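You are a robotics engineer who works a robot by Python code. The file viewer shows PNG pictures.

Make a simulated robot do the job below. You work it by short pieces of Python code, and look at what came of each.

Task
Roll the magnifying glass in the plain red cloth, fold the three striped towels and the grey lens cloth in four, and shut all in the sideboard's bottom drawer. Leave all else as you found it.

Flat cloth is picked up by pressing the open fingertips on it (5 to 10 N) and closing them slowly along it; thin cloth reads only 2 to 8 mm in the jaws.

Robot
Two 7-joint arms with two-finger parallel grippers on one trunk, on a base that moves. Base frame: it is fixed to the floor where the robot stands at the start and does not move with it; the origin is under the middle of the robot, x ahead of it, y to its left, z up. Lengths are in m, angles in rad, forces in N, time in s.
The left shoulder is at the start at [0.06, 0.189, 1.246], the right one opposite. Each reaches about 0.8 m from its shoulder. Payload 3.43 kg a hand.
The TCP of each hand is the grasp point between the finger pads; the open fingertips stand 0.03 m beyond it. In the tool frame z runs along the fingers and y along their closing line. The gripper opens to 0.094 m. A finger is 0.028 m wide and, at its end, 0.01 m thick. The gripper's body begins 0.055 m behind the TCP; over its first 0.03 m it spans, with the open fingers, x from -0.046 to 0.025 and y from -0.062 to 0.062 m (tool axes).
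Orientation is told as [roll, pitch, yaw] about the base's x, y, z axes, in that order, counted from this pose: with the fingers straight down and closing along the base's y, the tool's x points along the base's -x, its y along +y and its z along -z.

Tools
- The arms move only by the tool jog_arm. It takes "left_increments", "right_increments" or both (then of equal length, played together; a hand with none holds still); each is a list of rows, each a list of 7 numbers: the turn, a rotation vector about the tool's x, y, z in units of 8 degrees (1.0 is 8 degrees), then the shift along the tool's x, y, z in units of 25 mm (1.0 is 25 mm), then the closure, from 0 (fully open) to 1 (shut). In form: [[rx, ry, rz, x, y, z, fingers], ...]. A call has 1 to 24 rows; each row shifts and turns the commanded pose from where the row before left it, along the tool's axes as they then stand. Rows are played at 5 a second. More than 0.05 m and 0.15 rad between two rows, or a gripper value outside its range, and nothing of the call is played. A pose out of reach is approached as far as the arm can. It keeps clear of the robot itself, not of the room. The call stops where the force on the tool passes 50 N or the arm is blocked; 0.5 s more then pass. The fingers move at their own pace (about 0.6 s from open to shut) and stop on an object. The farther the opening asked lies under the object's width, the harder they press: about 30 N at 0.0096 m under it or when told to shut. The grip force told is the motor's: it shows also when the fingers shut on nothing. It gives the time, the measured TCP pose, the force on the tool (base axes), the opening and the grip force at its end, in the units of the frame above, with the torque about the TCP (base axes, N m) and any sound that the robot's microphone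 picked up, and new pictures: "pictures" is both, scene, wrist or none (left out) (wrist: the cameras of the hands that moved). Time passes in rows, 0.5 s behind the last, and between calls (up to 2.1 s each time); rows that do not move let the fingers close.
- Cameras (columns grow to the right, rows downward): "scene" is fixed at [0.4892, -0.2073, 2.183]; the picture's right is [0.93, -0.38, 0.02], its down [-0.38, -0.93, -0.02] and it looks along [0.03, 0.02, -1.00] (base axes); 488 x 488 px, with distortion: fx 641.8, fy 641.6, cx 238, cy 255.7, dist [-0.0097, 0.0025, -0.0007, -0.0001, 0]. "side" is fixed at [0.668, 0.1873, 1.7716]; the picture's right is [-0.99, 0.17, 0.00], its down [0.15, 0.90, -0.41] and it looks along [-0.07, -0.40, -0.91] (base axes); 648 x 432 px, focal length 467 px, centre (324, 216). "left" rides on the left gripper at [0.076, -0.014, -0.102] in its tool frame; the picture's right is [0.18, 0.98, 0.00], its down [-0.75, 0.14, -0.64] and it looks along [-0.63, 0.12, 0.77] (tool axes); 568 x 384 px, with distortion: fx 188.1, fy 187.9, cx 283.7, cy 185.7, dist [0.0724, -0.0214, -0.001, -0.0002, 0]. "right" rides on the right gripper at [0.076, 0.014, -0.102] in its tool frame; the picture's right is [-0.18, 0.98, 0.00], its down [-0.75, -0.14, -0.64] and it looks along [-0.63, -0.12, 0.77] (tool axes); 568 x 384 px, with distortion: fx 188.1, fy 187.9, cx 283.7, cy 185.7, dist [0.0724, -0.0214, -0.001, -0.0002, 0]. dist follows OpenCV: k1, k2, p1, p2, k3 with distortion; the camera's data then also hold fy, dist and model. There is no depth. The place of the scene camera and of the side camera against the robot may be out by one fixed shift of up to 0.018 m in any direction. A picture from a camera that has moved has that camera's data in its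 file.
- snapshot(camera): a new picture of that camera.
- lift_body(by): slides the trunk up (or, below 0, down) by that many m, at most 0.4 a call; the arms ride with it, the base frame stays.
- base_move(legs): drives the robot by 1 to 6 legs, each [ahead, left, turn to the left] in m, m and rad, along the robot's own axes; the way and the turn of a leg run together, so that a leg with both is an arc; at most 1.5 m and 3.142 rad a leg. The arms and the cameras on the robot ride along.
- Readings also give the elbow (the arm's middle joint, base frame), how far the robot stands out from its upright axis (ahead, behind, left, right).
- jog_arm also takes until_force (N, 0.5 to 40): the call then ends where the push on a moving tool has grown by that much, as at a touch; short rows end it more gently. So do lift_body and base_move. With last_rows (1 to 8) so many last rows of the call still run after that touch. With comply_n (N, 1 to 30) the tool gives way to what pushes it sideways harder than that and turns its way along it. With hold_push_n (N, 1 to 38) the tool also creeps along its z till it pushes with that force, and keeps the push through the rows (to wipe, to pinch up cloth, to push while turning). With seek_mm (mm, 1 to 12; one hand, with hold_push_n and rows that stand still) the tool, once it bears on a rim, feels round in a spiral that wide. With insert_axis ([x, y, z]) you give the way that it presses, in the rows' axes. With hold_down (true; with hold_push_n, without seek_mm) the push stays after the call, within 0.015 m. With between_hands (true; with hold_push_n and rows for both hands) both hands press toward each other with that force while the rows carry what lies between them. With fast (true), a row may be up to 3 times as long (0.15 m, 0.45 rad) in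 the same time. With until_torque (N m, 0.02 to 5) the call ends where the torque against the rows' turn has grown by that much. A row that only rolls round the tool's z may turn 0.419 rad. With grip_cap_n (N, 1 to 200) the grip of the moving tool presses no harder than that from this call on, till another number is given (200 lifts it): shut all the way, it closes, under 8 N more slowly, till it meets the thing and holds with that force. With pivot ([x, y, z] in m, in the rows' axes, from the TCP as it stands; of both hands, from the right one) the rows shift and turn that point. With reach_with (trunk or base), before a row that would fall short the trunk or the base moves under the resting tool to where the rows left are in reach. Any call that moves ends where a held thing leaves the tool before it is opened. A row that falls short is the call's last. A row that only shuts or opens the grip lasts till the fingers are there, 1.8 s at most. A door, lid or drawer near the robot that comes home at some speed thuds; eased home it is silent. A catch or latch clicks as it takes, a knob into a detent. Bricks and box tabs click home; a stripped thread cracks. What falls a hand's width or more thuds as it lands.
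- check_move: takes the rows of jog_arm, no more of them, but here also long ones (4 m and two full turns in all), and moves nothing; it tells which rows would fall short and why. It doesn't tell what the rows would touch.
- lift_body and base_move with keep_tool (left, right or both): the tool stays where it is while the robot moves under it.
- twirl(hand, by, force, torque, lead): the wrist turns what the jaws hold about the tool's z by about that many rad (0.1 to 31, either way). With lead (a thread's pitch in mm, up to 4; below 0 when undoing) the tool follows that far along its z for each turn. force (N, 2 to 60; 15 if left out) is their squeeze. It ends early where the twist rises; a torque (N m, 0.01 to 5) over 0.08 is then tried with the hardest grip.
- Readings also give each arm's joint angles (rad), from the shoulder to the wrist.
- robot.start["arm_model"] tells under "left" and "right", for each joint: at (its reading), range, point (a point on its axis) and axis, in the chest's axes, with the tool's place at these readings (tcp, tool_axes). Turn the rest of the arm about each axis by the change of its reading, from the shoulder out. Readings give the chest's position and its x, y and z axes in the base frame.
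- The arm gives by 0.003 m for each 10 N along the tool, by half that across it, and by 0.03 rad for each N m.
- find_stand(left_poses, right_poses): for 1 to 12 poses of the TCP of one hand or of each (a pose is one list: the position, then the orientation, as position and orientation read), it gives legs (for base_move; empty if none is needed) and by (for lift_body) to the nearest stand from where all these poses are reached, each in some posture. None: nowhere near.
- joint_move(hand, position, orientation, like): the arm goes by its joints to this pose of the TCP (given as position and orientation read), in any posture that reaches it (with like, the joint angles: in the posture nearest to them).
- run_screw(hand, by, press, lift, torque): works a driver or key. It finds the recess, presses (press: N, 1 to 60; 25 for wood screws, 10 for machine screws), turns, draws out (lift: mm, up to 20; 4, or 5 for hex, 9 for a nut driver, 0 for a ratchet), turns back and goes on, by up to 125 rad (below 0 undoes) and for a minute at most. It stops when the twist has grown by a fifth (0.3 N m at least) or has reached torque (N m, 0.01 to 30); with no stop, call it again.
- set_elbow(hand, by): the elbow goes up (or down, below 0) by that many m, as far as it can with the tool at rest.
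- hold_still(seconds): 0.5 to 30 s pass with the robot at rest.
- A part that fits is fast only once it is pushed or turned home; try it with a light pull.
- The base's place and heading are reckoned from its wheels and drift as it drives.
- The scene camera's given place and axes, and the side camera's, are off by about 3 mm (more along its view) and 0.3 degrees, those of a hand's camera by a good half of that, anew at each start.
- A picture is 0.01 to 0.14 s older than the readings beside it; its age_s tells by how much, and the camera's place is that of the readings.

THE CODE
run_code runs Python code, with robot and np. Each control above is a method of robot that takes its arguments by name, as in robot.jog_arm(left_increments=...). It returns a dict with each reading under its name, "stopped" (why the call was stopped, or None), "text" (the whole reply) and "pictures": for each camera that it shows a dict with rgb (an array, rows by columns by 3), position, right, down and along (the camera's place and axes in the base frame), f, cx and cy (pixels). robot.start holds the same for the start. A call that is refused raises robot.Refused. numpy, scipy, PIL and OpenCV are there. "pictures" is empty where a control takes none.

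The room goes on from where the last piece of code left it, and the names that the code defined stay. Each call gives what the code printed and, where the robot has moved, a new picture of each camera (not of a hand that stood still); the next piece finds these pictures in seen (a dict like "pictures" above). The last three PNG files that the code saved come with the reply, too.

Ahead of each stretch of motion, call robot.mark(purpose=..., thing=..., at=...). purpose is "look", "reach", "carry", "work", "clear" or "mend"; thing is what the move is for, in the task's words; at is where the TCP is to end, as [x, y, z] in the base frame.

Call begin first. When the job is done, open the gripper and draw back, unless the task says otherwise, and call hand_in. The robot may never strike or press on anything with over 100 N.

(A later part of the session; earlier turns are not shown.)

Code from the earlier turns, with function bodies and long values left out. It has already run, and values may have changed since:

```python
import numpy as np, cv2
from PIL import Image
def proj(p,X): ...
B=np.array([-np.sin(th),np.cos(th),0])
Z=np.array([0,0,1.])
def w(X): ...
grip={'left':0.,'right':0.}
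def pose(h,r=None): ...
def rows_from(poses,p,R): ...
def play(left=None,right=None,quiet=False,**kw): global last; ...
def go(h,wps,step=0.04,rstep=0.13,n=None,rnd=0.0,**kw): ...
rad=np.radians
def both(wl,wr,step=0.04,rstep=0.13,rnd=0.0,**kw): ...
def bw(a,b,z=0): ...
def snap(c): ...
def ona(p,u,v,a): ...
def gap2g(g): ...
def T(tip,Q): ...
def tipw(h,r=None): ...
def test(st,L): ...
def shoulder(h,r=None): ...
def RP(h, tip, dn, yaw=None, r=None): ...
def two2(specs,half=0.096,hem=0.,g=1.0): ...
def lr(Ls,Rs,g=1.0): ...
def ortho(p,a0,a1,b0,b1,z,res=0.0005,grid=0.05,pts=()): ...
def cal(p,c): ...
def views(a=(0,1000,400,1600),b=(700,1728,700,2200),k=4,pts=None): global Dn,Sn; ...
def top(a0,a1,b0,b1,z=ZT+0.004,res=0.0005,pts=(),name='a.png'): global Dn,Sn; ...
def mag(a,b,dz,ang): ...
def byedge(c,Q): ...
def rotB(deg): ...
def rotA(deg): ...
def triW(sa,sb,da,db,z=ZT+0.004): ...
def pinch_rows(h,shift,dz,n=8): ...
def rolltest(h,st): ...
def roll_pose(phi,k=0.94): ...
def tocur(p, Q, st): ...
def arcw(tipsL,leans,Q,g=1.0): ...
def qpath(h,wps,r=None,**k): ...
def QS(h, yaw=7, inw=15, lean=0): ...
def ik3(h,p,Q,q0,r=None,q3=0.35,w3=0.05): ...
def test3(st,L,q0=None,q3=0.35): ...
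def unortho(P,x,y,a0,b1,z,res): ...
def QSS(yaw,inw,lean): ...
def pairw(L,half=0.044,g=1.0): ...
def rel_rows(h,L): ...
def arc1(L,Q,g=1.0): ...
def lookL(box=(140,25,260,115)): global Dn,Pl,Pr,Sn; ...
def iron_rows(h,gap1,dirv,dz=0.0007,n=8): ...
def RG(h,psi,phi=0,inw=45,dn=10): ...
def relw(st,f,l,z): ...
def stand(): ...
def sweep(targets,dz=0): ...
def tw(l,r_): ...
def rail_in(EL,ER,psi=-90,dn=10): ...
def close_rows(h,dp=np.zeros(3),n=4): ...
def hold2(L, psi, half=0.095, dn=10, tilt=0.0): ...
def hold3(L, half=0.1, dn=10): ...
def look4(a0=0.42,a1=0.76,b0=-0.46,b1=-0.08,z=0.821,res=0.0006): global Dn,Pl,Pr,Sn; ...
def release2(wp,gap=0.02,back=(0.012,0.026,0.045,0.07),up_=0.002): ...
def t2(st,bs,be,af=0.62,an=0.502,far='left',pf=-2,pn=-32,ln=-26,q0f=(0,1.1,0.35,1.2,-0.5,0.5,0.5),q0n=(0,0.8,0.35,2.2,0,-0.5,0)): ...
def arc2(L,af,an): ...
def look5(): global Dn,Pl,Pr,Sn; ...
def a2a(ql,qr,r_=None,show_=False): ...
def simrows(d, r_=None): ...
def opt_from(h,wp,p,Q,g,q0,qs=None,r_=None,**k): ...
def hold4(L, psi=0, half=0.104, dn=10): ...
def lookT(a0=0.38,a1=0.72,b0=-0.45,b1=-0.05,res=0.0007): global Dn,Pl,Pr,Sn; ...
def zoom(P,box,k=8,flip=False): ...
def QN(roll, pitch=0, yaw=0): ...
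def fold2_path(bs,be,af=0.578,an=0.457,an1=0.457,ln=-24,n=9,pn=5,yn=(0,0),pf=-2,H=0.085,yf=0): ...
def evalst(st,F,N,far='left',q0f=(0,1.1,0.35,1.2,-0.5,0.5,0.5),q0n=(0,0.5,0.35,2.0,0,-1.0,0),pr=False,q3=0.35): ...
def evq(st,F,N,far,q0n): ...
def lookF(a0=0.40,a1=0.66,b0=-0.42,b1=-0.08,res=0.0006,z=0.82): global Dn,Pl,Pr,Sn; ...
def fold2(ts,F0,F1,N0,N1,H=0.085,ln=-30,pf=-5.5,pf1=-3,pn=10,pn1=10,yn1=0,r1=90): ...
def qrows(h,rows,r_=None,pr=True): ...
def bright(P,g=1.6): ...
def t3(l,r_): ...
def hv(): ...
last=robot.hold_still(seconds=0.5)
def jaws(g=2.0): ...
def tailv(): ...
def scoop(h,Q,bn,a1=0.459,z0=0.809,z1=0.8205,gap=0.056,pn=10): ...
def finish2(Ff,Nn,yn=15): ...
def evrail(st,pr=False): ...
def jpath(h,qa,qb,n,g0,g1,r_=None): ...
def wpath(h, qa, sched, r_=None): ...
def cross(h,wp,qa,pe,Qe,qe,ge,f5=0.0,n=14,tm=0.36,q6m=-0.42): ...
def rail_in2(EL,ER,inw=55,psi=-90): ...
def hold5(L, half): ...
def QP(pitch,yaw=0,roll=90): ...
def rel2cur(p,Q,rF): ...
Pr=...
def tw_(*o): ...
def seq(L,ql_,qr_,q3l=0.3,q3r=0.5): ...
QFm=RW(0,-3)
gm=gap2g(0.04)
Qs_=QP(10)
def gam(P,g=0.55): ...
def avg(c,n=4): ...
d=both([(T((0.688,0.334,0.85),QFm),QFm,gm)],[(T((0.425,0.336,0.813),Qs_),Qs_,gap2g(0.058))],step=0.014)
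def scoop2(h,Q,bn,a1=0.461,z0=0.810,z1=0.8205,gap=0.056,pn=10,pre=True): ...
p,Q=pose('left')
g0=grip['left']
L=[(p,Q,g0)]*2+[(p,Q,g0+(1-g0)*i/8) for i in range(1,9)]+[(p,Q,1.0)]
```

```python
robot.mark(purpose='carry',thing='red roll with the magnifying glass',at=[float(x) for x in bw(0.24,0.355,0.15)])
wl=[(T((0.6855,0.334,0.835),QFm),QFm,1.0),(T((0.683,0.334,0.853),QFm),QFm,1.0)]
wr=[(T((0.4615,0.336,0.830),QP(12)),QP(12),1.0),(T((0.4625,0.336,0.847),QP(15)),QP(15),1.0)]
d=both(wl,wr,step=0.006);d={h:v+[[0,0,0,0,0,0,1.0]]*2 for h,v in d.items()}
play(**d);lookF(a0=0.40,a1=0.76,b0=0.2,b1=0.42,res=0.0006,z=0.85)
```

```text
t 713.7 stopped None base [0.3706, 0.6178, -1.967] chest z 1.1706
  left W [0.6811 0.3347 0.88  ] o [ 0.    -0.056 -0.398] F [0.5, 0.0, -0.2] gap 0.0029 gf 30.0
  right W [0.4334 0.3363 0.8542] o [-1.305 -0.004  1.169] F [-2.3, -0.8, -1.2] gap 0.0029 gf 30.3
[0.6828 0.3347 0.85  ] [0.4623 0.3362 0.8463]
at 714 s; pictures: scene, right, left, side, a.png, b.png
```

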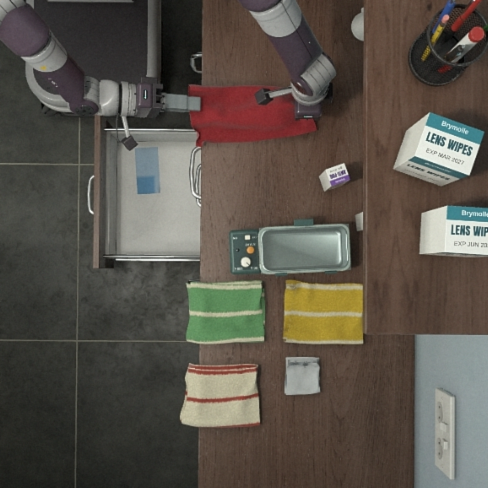

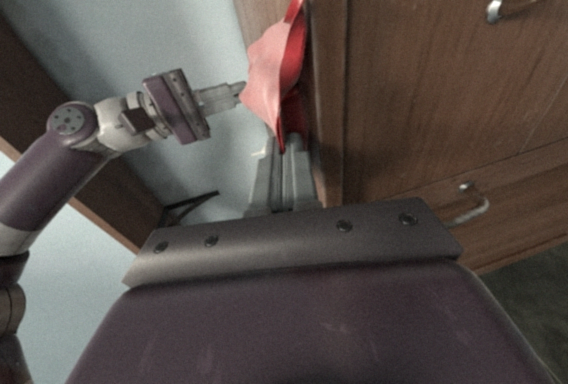

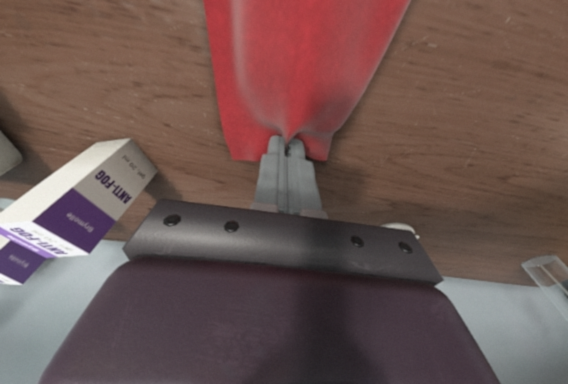

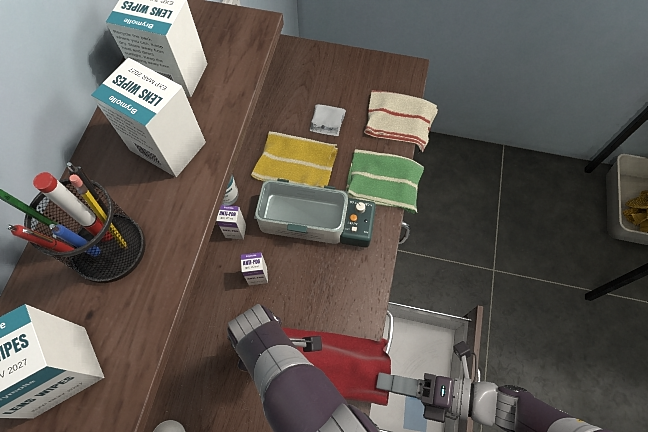

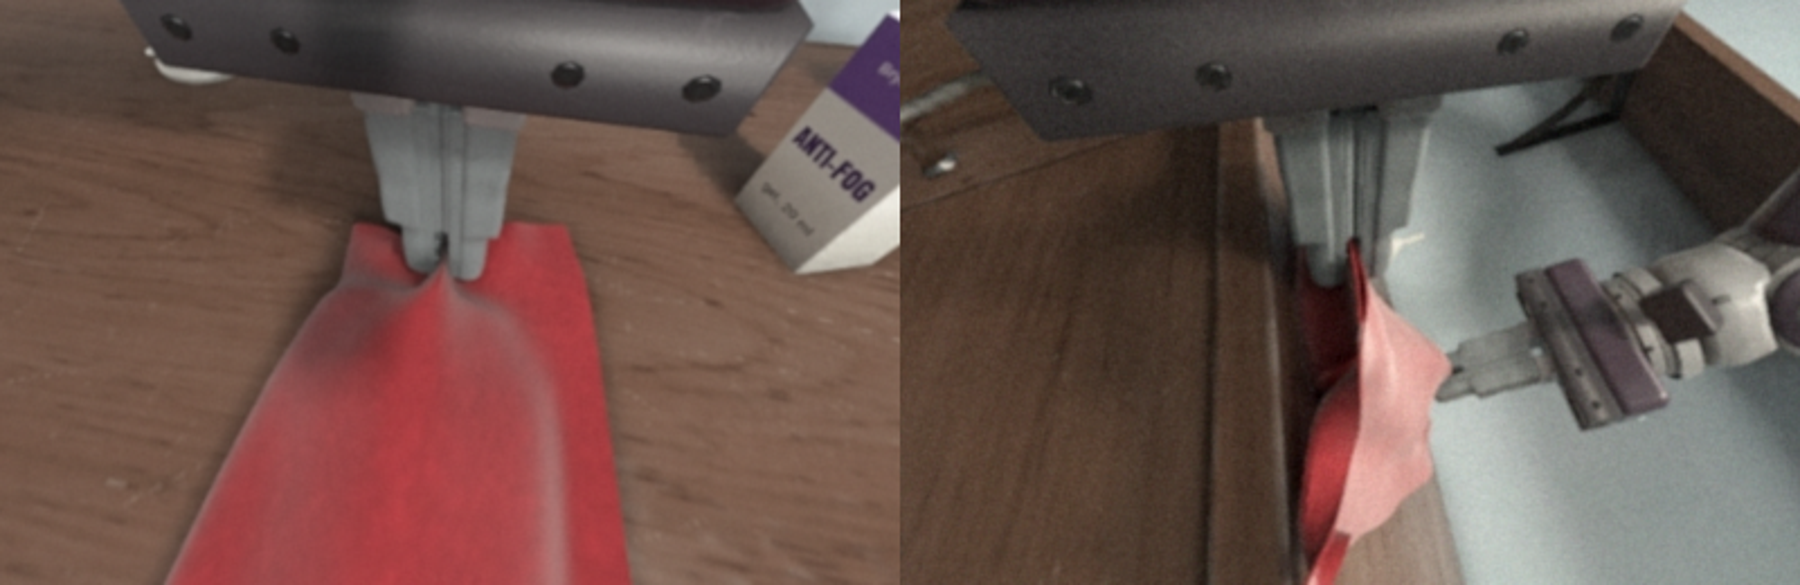

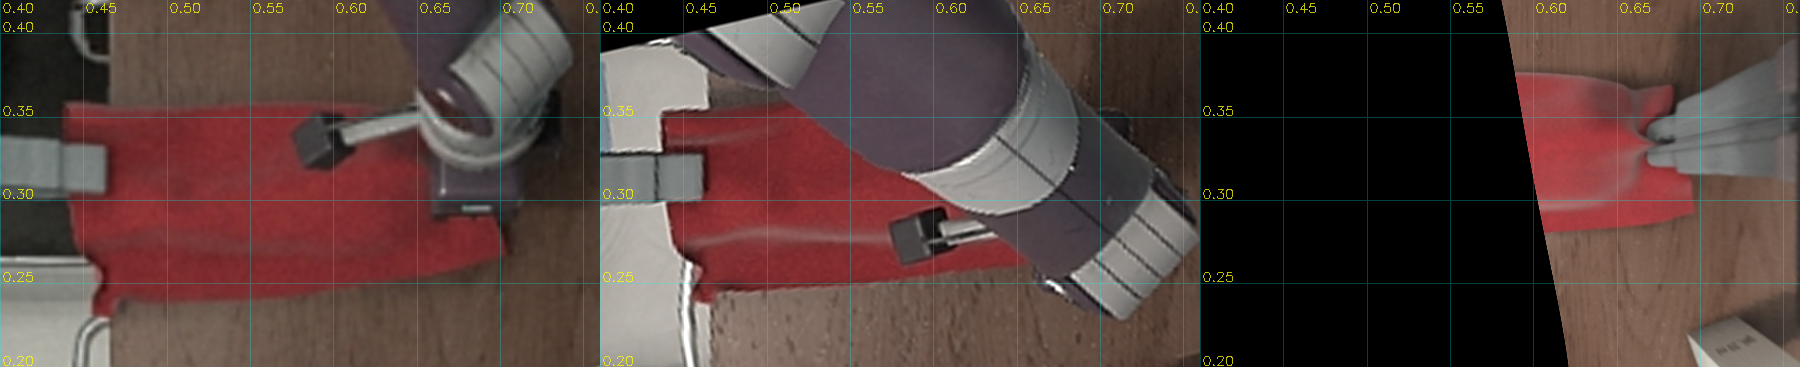

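```python
Pa,Pb=avg('left',5),avg('right',5)
Image.fromarray(np.hstack([zoom(gam(Pa,0.8),(210,60,370,190),k=7),zoom(gam(Pb,0.6),(215,0,335,182),k=5)])).save('a.png')
```

```text
at 714 s; pictures: a.png
```

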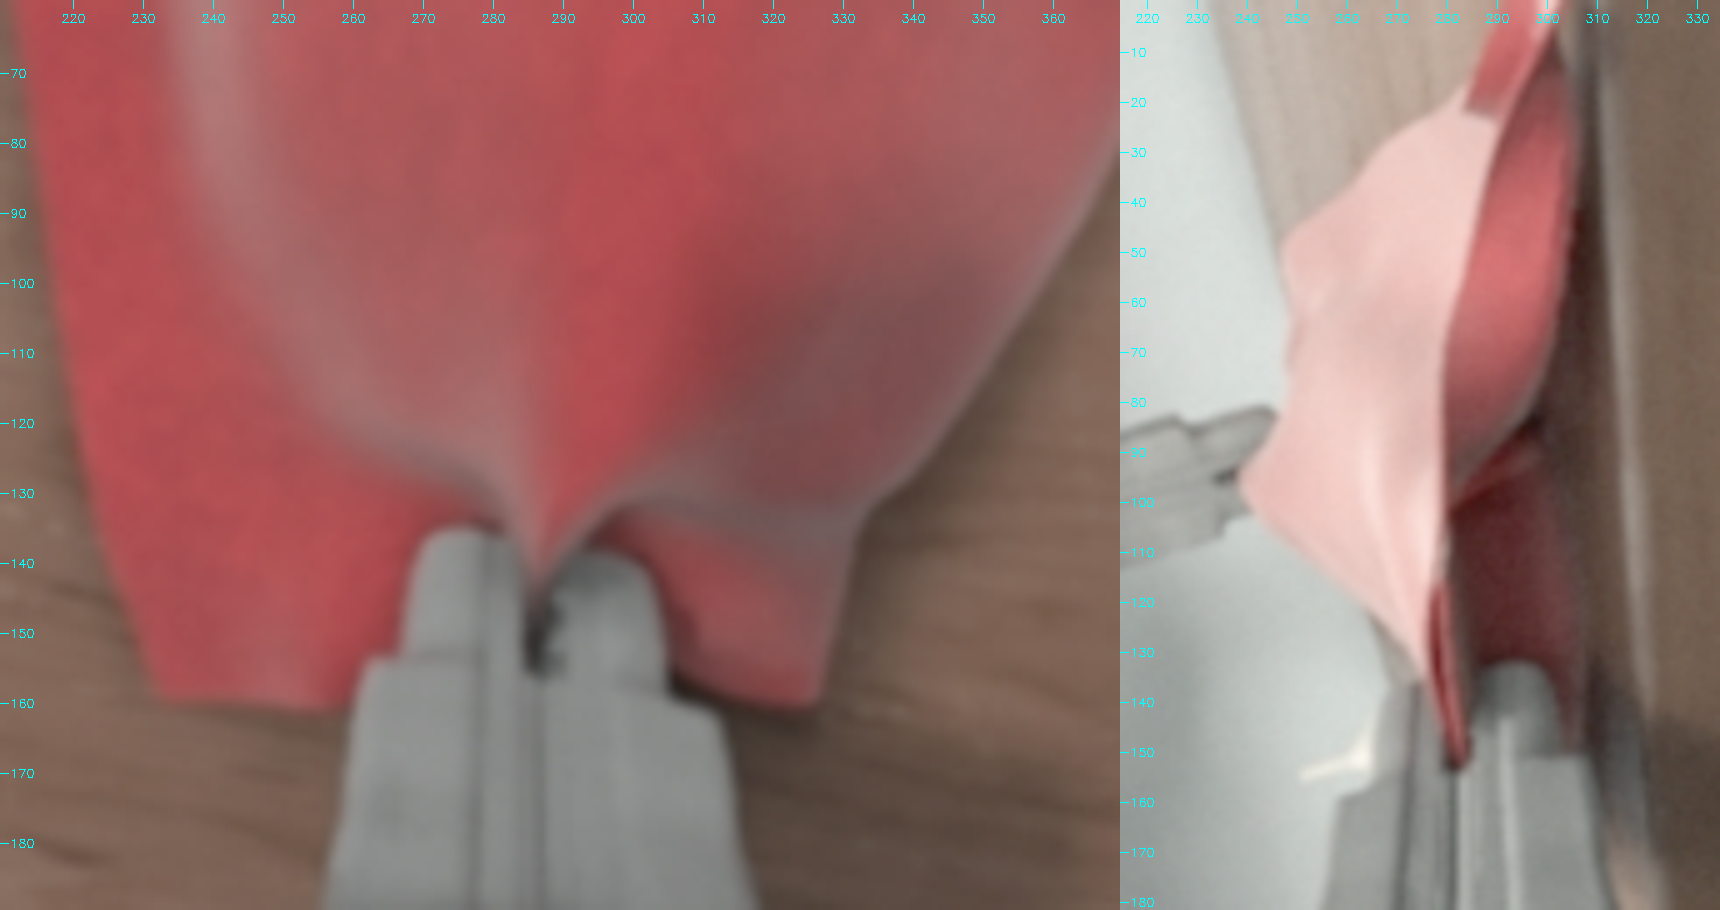

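```python
robot.mark(purpose='mend',thing='red roll with the magnifying glass',at=[float(x) for x in T((0.689,0.32,0.823),QFm)])
L=[(T((0.685,0.334,0.84),QFm),QFm,1.0),(T((0.688,0.333,0.832),QFm),QFm,1.0),(T((0.689,0.332,0.831),QFm),QFm,gap2g(0.014)),(T((0.689,0.33,0.834),QFm),QFm,gap2g(0.035)),(T((0.689,0.326,0.842),QFm),QFm,gap2g(0.06)),(T((0.689,0.322,0.848),QFm),QFm,gap2g(0.088))]
play(left=rel_rows('left',L))
Pl=avg('left',4);Sn=cal(avg('scene',4),'scene')
Image.fromarray(np.hstack([ortho(gam(Pl,0.8),0.58,0.76,0.22,0.42,z,0.0003,grid=0.02) for z in(0.82,0.832)]+[ortho(gam(Sn,0.8),0.58,0.76,0.202,0.402,0.825,0.0003,grid=0.02)])).save('b.png')
Image.fromarray(zoom(gam(Pl,0.8),(160,20,400,200),k=6)).save('a.png')
```

```text
t 715.5 stopped None base [0.3706, 0.6178, -1.967] chest z 1.1706
  left W [0.6881 0.3217 0.878 ] o [ 0.002 -0.049 -0.398] F [1.0, 0.1, -0.5] gap 0.0881 gf 0.1
at 716 s; pictures: scene, left, side, b.png, a.png
```

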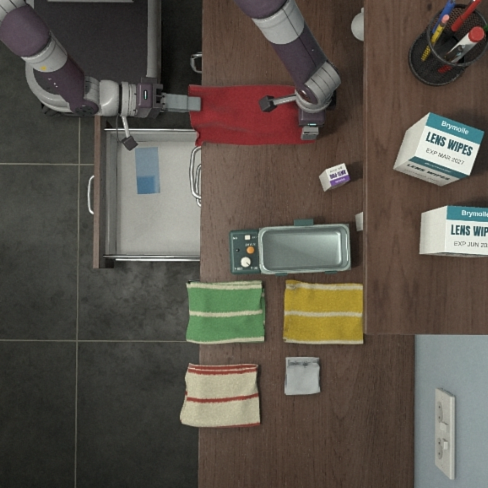

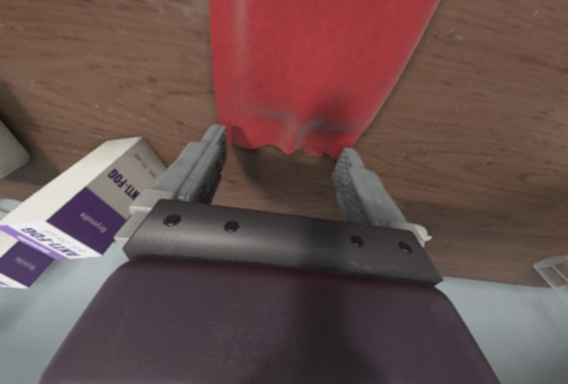

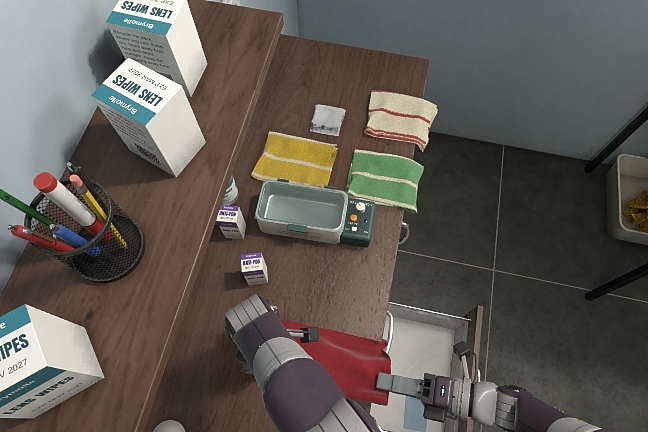

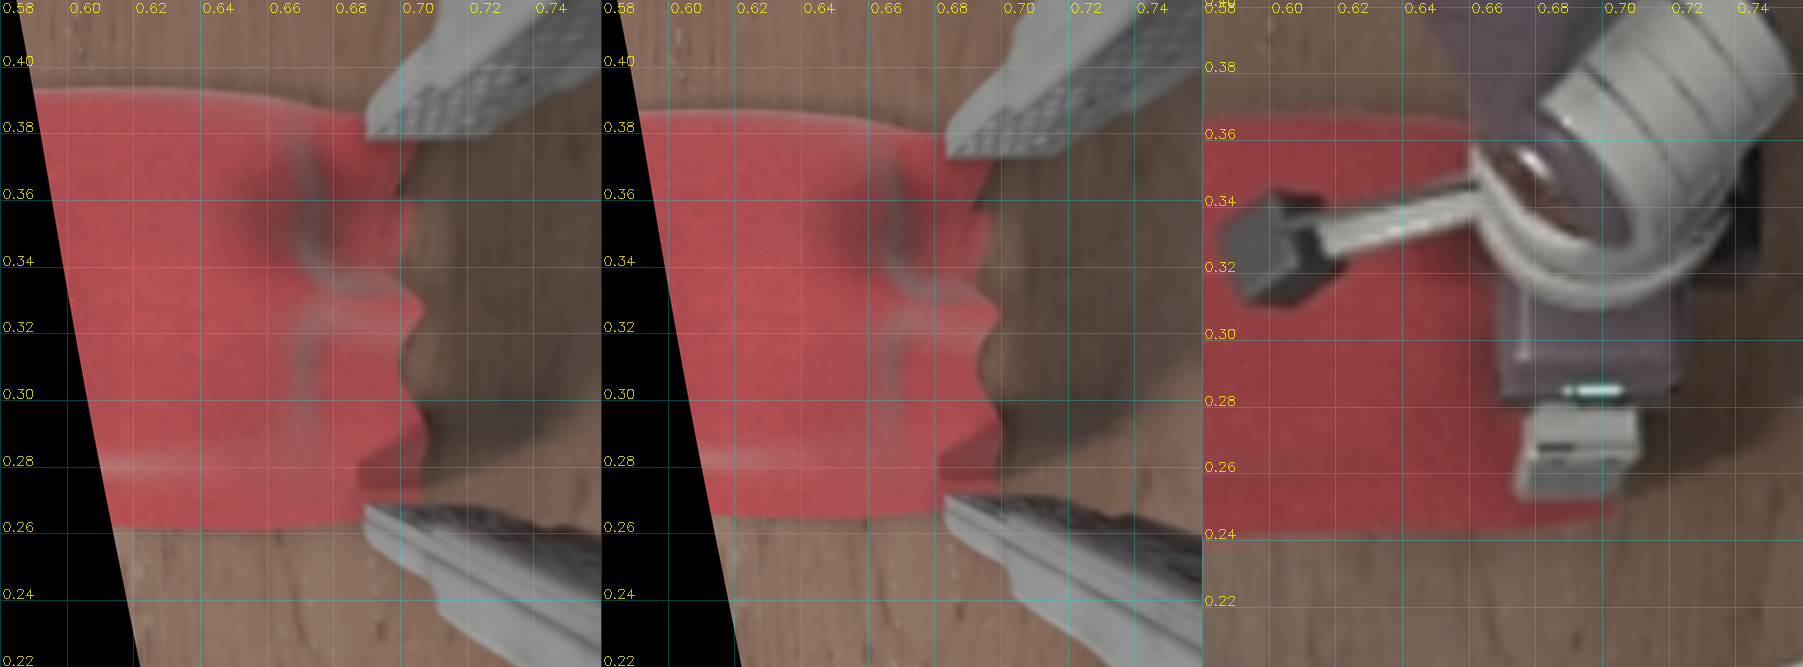

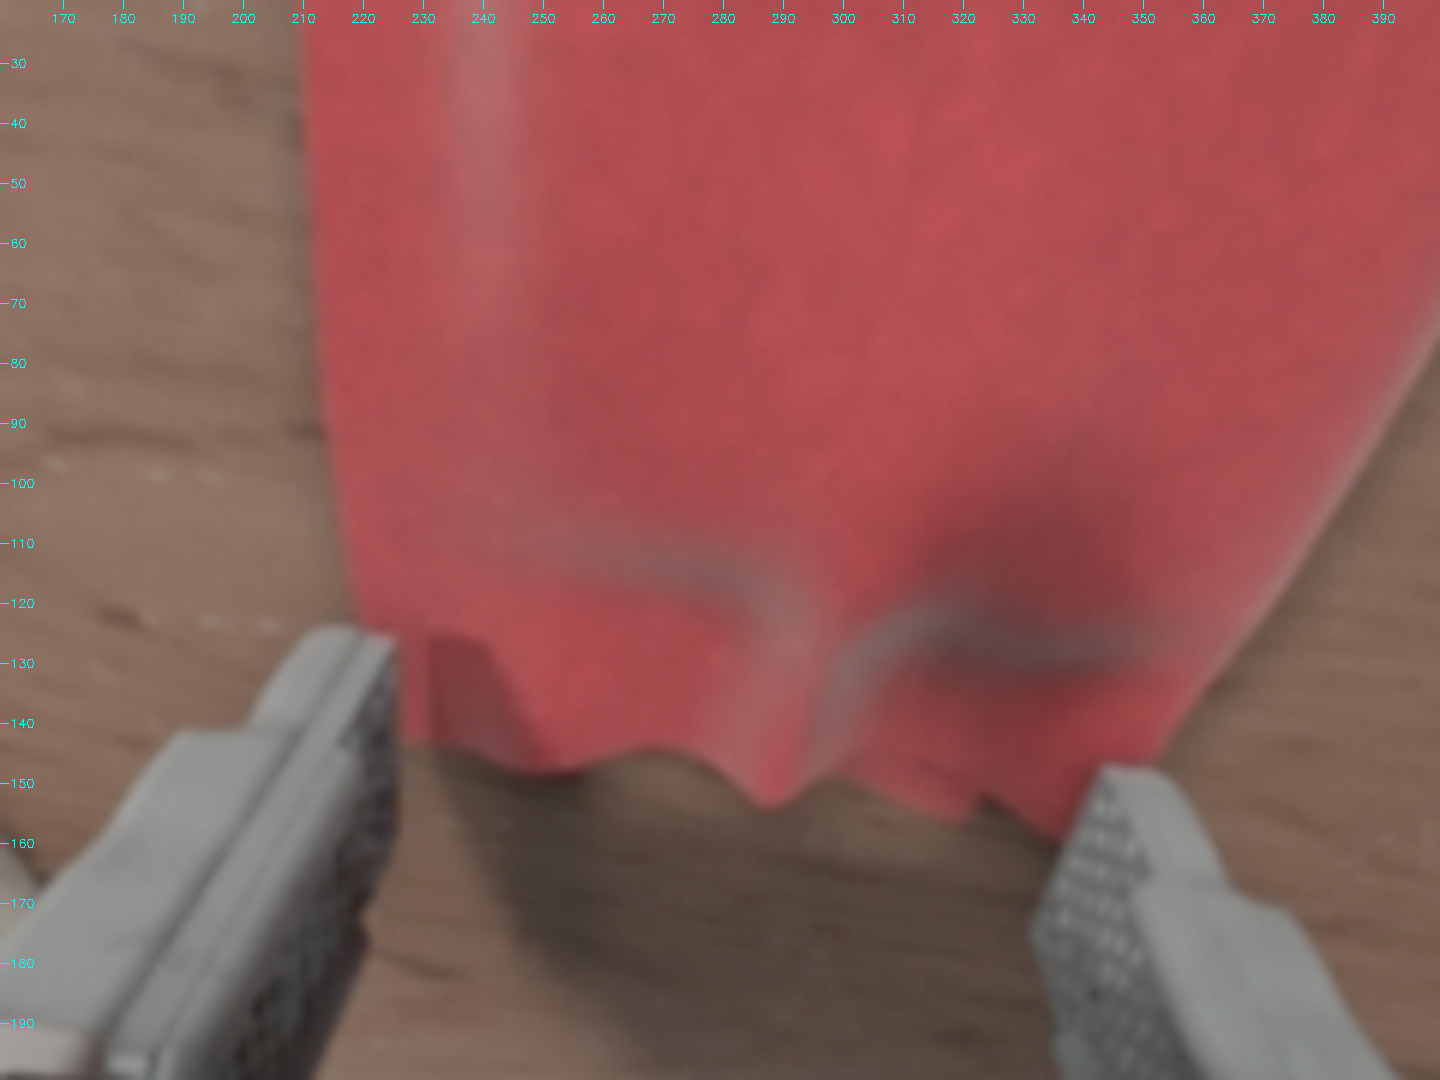

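```python
def Qm(r_): return rotA(r_)@QFm
L=[(T((0.687,0.334,0.843),Qm(-5)),Qm(-5),0.0),(T((0.687,0.3395,0.834),Qm(-8)),Qm(-8),0.0),(T((0.687,0.3395,0.8265),Qm(-8)),Qm(-8),0.0),(T((0.687,0.332,0.8262),Qm(-8)),Qm(-8),0.0),(T((0.687,0.325,0.8255),Qm(-7.5)),Qm(-7.5),0.0)]
play(left=rel_rows('left',L))
L=[(T((0.687,0.325,z),Qm(r_)),Qm(r_),0.0) for z,r_ in((0.824,-5.5),(0.8222,-3.8),(0.8205,-2.2),(0.819,-1.1),(0.8178,-1.1),(0.8166,-1.1))]
play(left=rel_rows('left',L),until_force=5);print(tipw('left'))
Pl=avg('left',3);Image.fromarray(zoom(gam(Pl,0.8),(160,20,400,200),k=6)).save('a.png')
```

```text
t 716.8 stopped None base [0.3706, 0.6179, -1.967] chest z 1.1704
  left W [0.685  0.3301 0.8563] o [-0.131 -0.054 -0.391] F [1.8, 2.5, 2.8] gap 0.0941 gf 0.1
t 717.7 stopped stopped in row 2 (left hand): the force on the tool changed by as much as was asked; the commanded pose now lies on the row's line, as far along as the tool got base [0.3705, 0.6178, -1.967] chest z 1.1704
  left W [0.6853 0.3283 0.856 ] o [-0.108 -0.05  -0.394] F [1.4, -0.2, 0.1] gap 0.0941 gf 0.1
[0.6868 0.3251 0.8262]
at 718 s; pictures: scene, left, side, a.png
```

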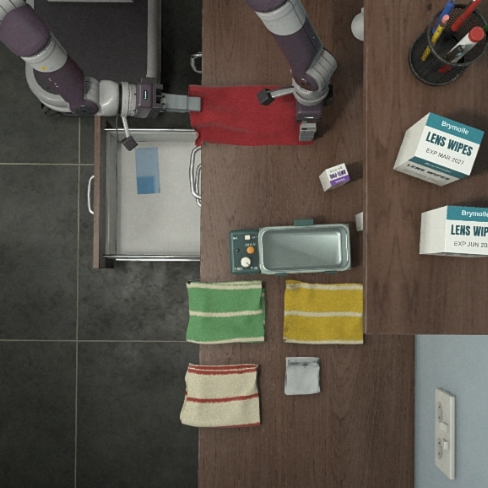

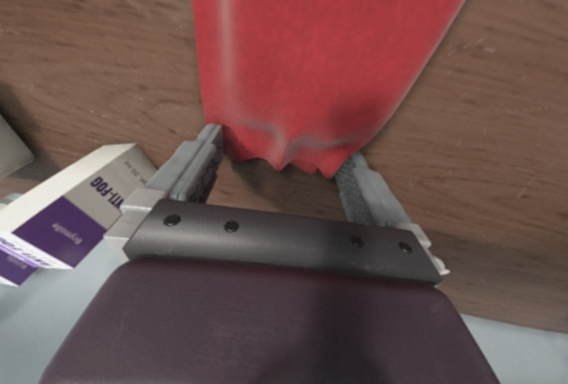

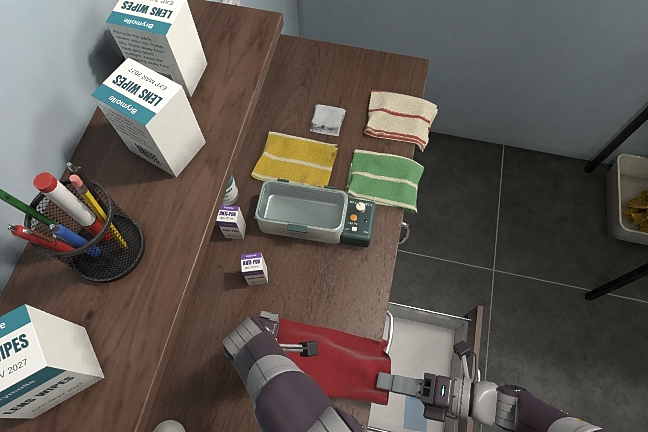

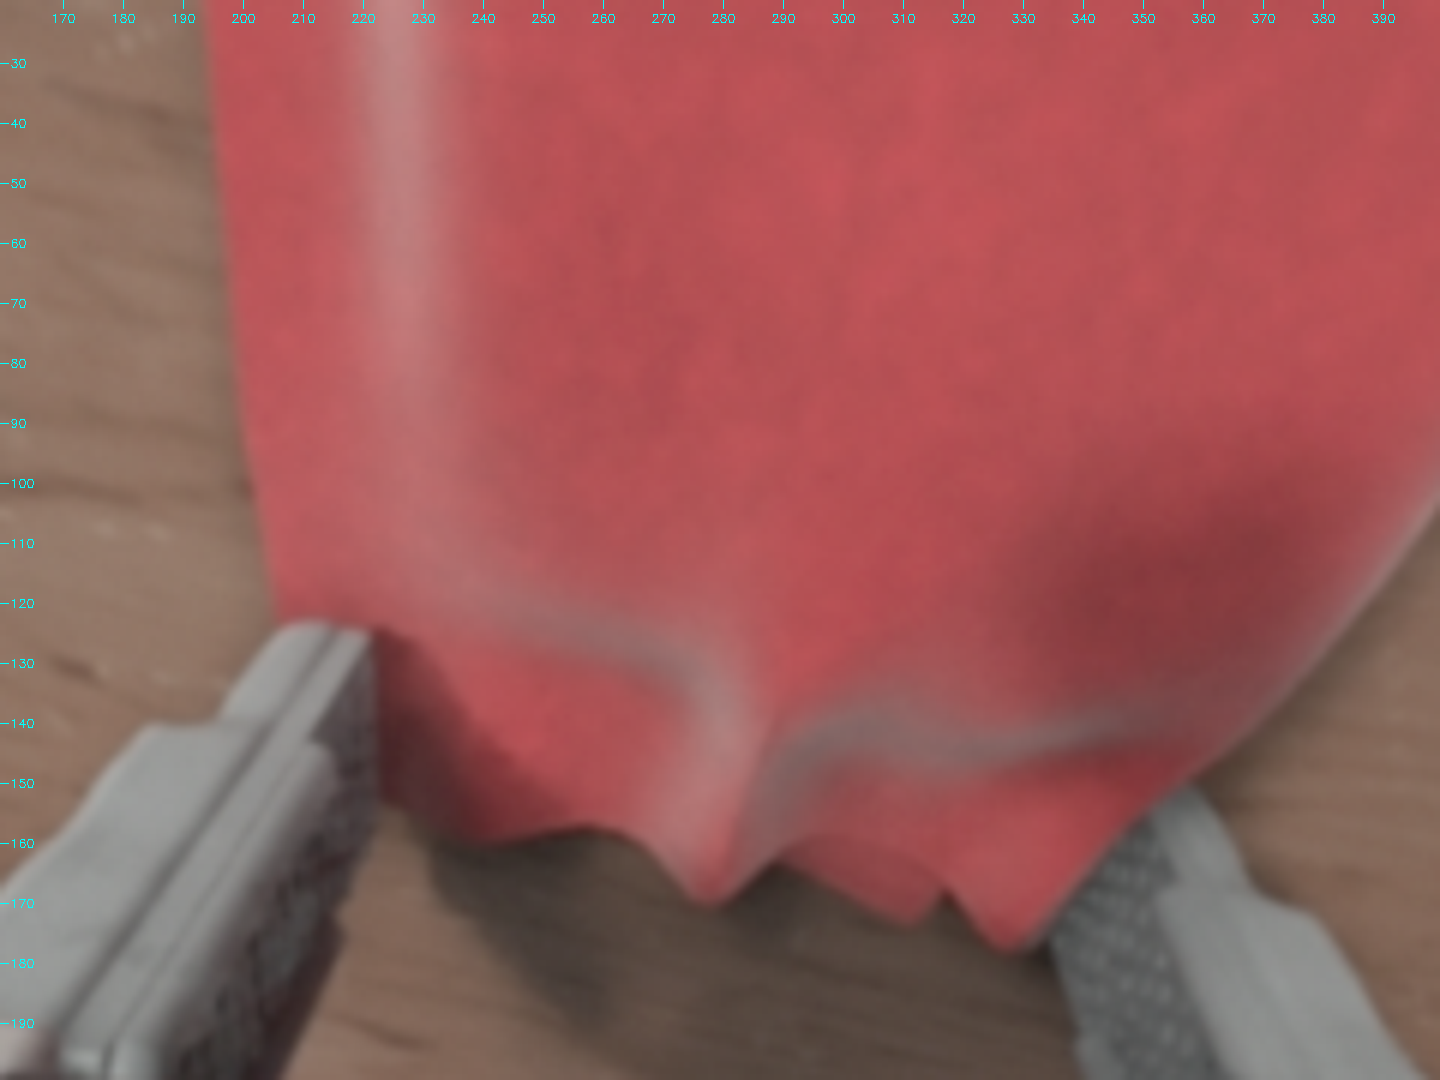

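```python
L=[(T((0.687,0.3245,0.8205+0.057*np.sin(rad(-r_))),Qm(r_)),Qm(r_),0.0) for r_ in(-4.8,-3.3,-1.9,-0.6)]
play(left=rel_rows('left',L));print(tipw('left'),last['left_wrist_torque'])
Pa=snap('left')
p,Q=pose('left')
gs=np.linspace(0,0.7,9)[1:]
L=[(p,Q,0.0)]+[(p+B*0.008*g,Q,g) for g in gs]
play(left=rows_from(L,p,Q),hold_push_n=6);print(tipw('left'),last['left_wrist_torque'])
Pl=avg('left',3);Image.fromarray(np.hstack([zoom(gam(P,0.8),(170,20,400,200),k=4) for P in(Pa,Pl)])).save('a.png')
```

```text
t 719.1 stopped None base [0.3706, 0.6178, -1.967] chest z 1.1704
  left W [0.6858 0.3251 0.8507] o [ 0.    -0.059 -0.393] F [0.8, 0.4, 0.3] gap 0.0941 gf 0.0
[0.6876 0.3251 0.8208] [-0.05, 0.12, 0.02]
t 726.5 stopped None base [0.3706, 0.6178, -1.967] chest z 1.1706
  left W [0.6864 0.3287 0.8504] o [-0.007 -0.055 -0.396] F [-0.3, -1.0, 6.4] gap 0.0281 gf 1.5
[0.688  0.3285 0.8204] [-0.16, 0.25, 0.02]
at 727 s; pictures: scene, left, side, a.png
```

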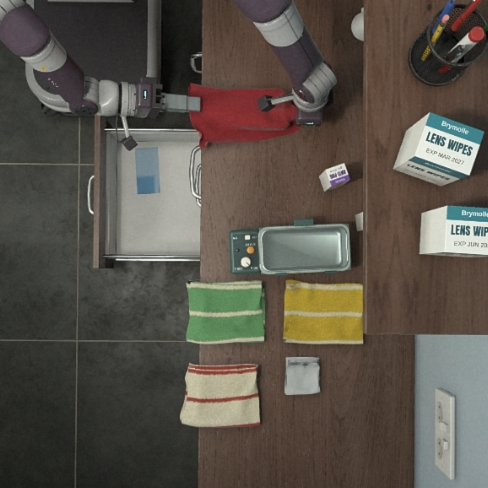

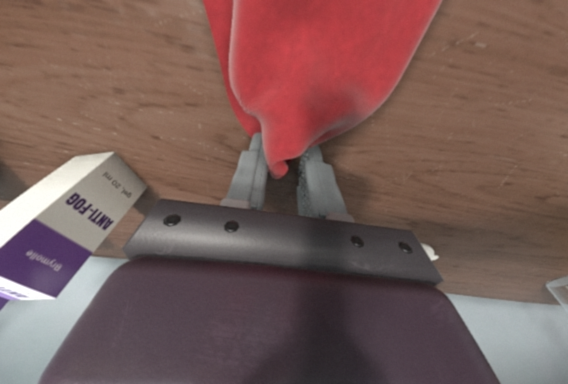

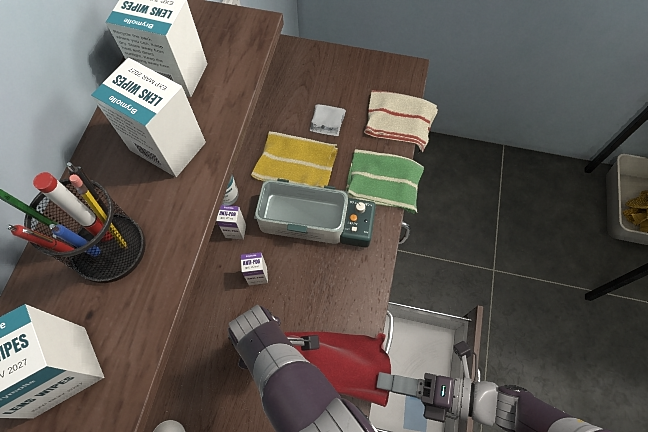

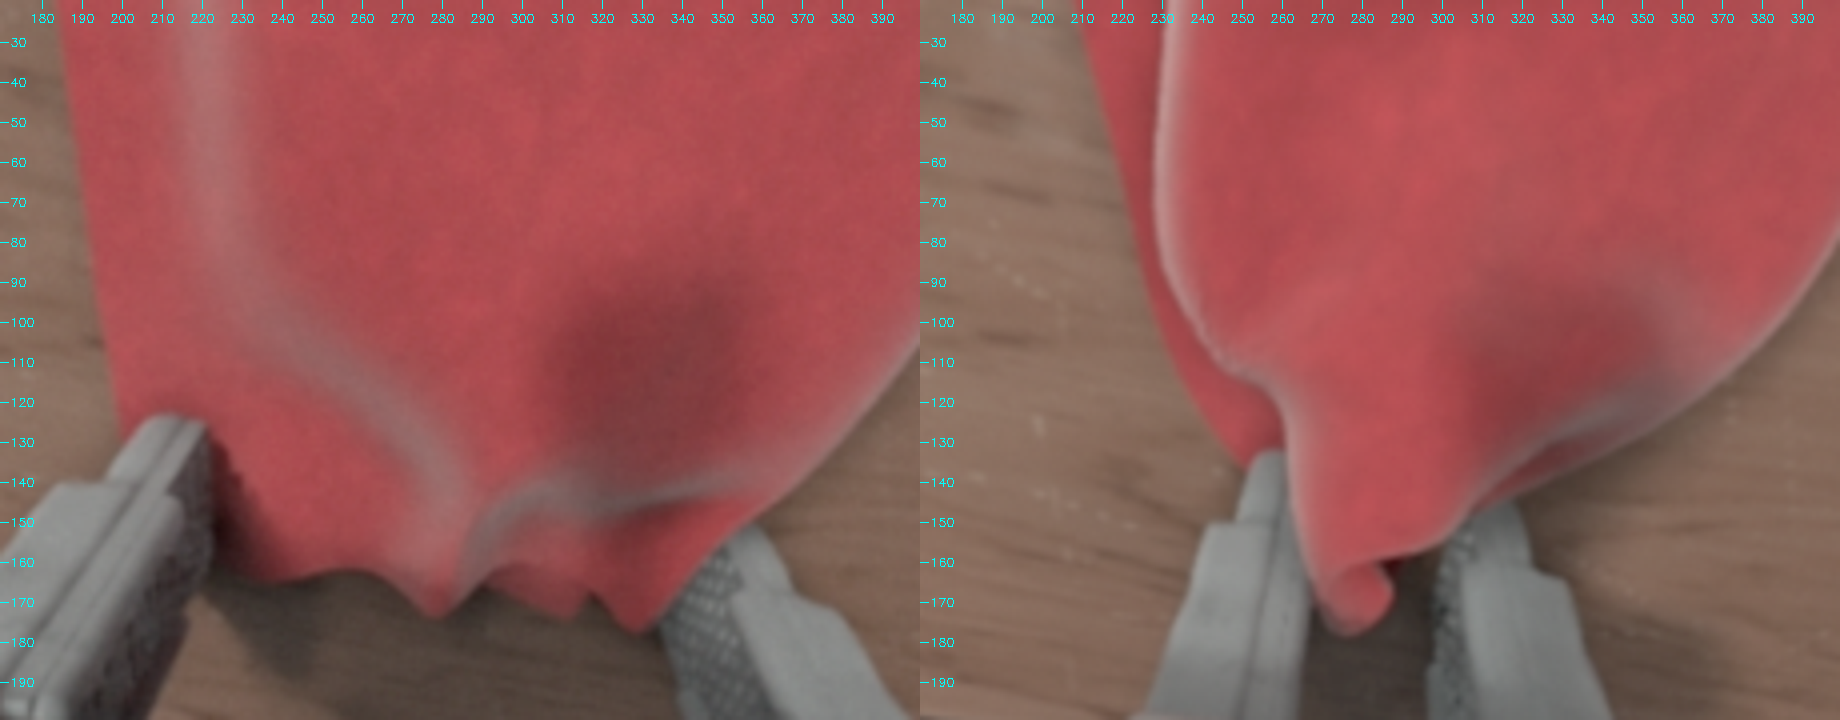

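```python
p,Q=pose('left');g0=grip['left']
L=[(p+Z*0.0005,Q,g) for g in(0.78,0.86,1.0,1.0,1.0)]
play(left=rows_from(L,p,Q));Pa=avg('left',2)
t_=tipw('left')
L=[(T(t_+[-0.001*i,0.001*i,0.0065*i],QFm),QFm,1.0) for i in range(1,6)];L+=[L[-1]]*2
play(left=rel_rows('left',L))
Pl,Pr=avg('left',3),avg('right',4)
Image.fromarray(np.hstack([zoom(gam(P,0.8),(200,20,400,200),k=3) for P in(Pa,Pl)]+[zoom(gam(Pr,0.6),(200,0,380,180),k=3)])).save('a.png')
Image.fromarray(np.hstack([zoom(gam(Pl,0.8),(210,60,370,190),k=7),zoom(gam(Pr,0.6),(215,0,335,182),k=5)])).save('b.png')
```

```text
t 733.2 stopped None base [0.3706, 0.6178, -1.967] chest z 1.1706
  left W [0.6866 0.3295 0.8509] o [-0.007 -0.057 -0.396] F [1.3, -2.3, 6.2] gap 0.0084 gf 9.6
t 735.0 stopped None base [0.3706, 0.6178, -1.967] chest z 1.1706
  left W [0.6808 0.335  0.8802] o [ 0.007 -0.047 -0.398] F [0.8, 0.1, -1.0] gap 0.0077 gf 8.2
at 735 s; pictures: scene, left, side, a.png, b.png
```

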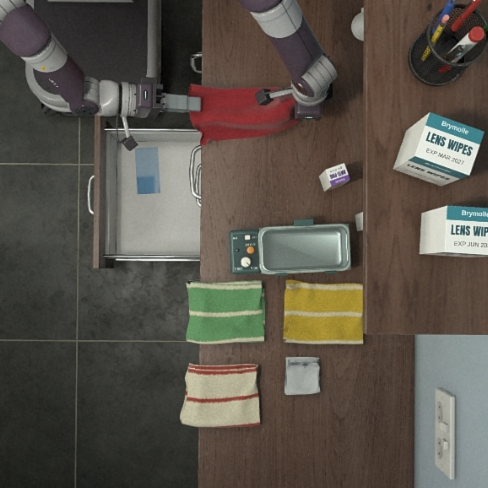

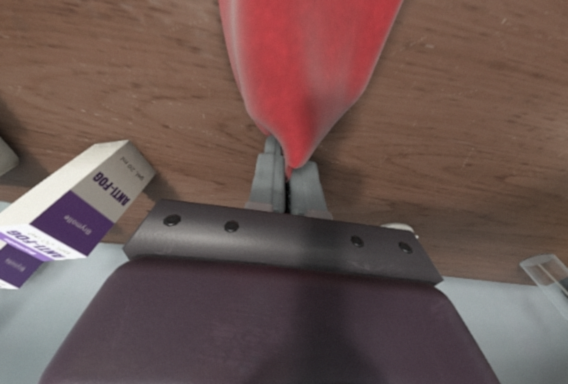

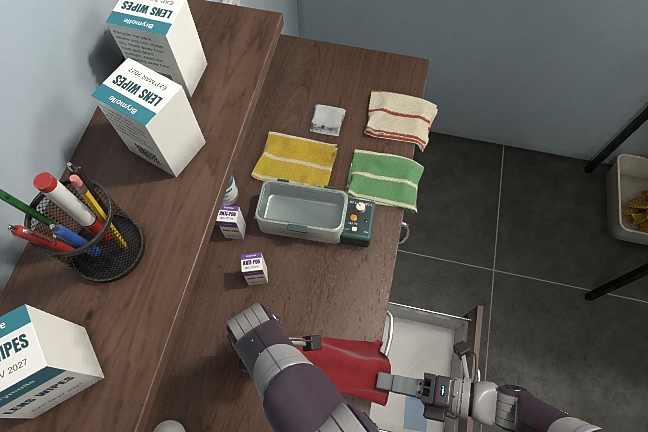

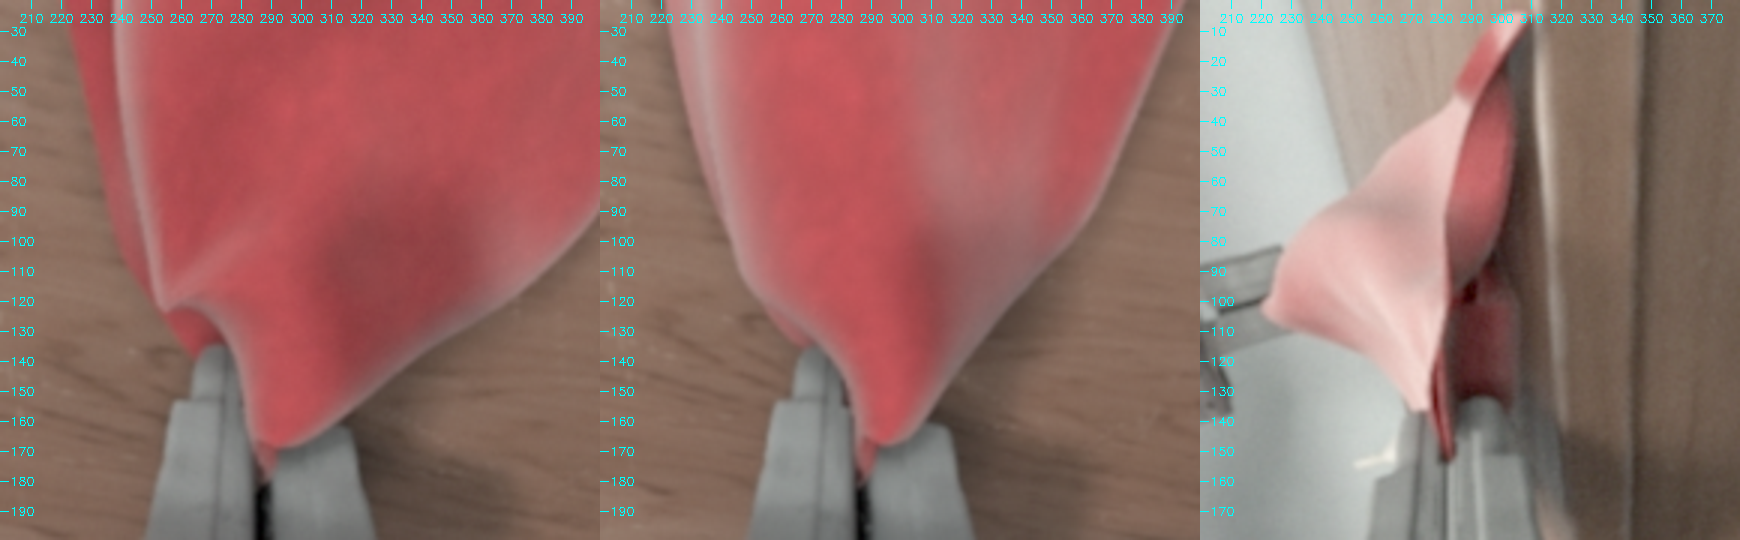

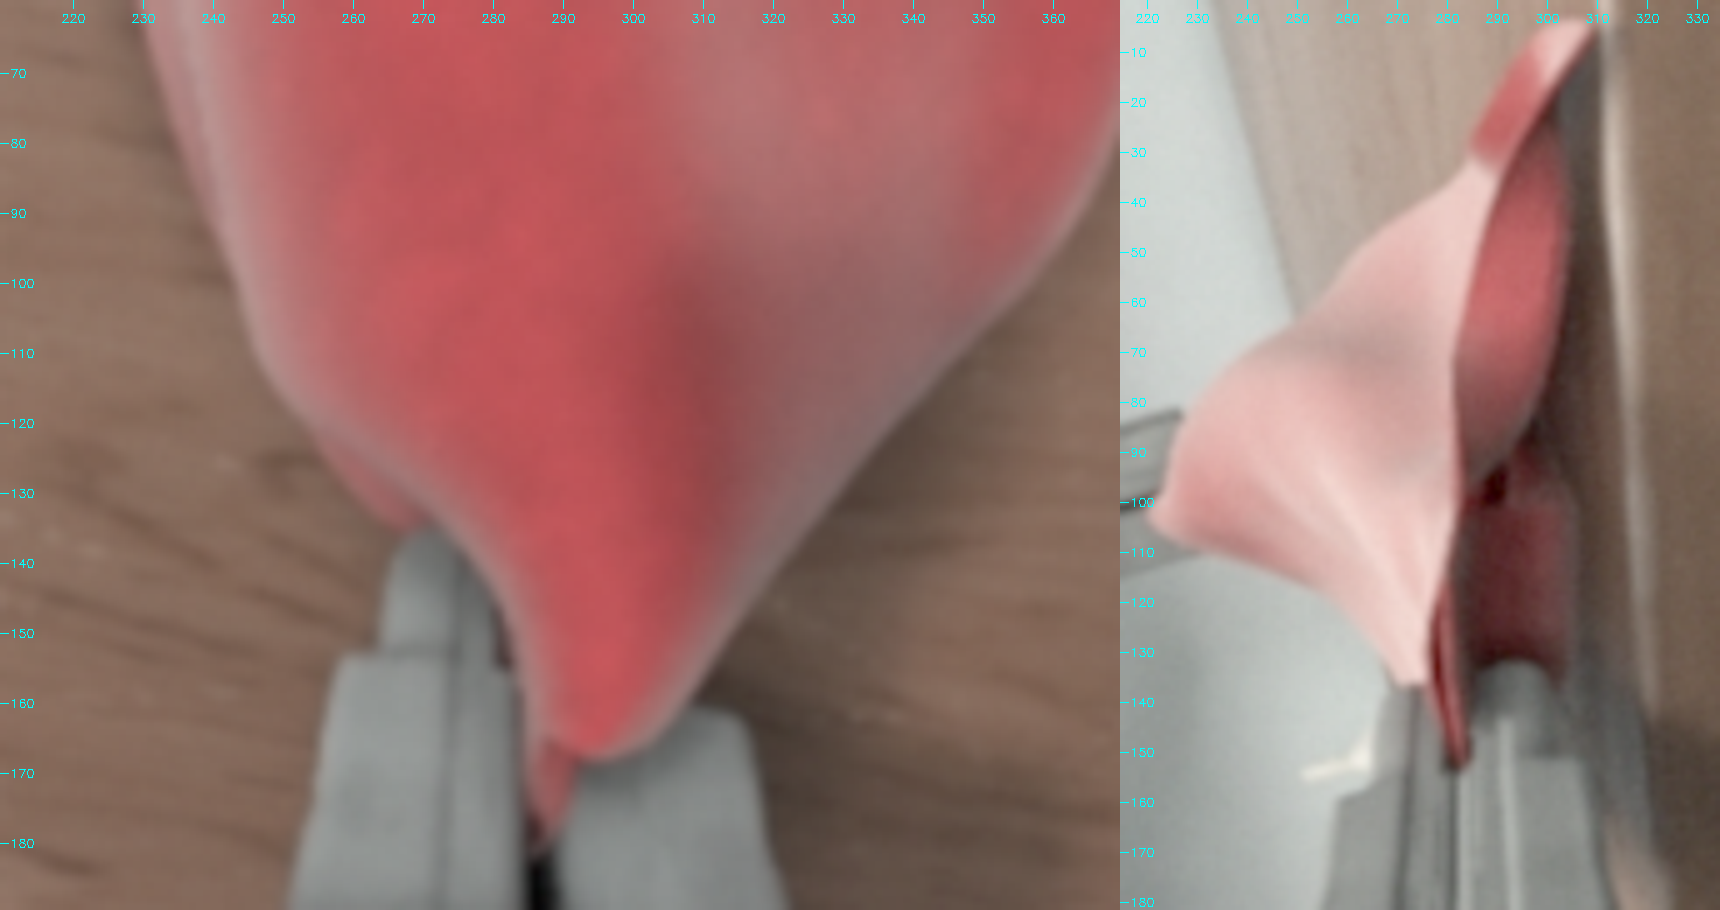

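```python
robot.mark(purpose='carry',thing='red roll with the magnifying glass',at=[float(x) for x in bw(0.24,0.355,0.15)])
t_=tipw('left');print(t_,tipw('right'))
d=both([(T(t_+[-0.001,0,0.032],QFm),QFm,1.0)],[(T((0.4635,0.336,0.876),QP(20)),QP(20),1.0)],step=0.007);d={h:v+[[0,0,0,0,0,0,1.0]]*3 for h,v in d.items()}
play(**d);print([l for l in last['text'].split('\n') if 'mean' in l])
Pl,Pr=avg('left',3),avg('right',4);Dn=cal(snap('side'),'side')
Image.fromarray(np.hstack([zoom(gam(Pl,0.8),(200,0,400,200),k=4),zoom(gam(Pr,0.6),(200,0,380,200),k=4)])).save('a.png')
```

```text
[0.6822 0.3352 0.8502] [0.4626 0.3357 0.8466]
t 736.7 stopped None base [0.3706, 0.6178, -1.967] chest z 1.1706
  left W [0.6795 0.3357 0.9116] o [-0.002 -0.058 -0.398] F [0.2, 0.3, -0.6] gap 0.0077 gf 8.0
  right W [0.4347 0.3361 0.8864] o [-1.22  -0.002  1.173] F [-1.9, -0.4, -1.4] gap 0.0029 gf 30.4
['left_mean force: [0.13, 0.14, -0.63]', 'right_mean force: [-2.09, -0.61, -1.31]']
at 737 s; pictures: scene, right, left, side, a.png
```

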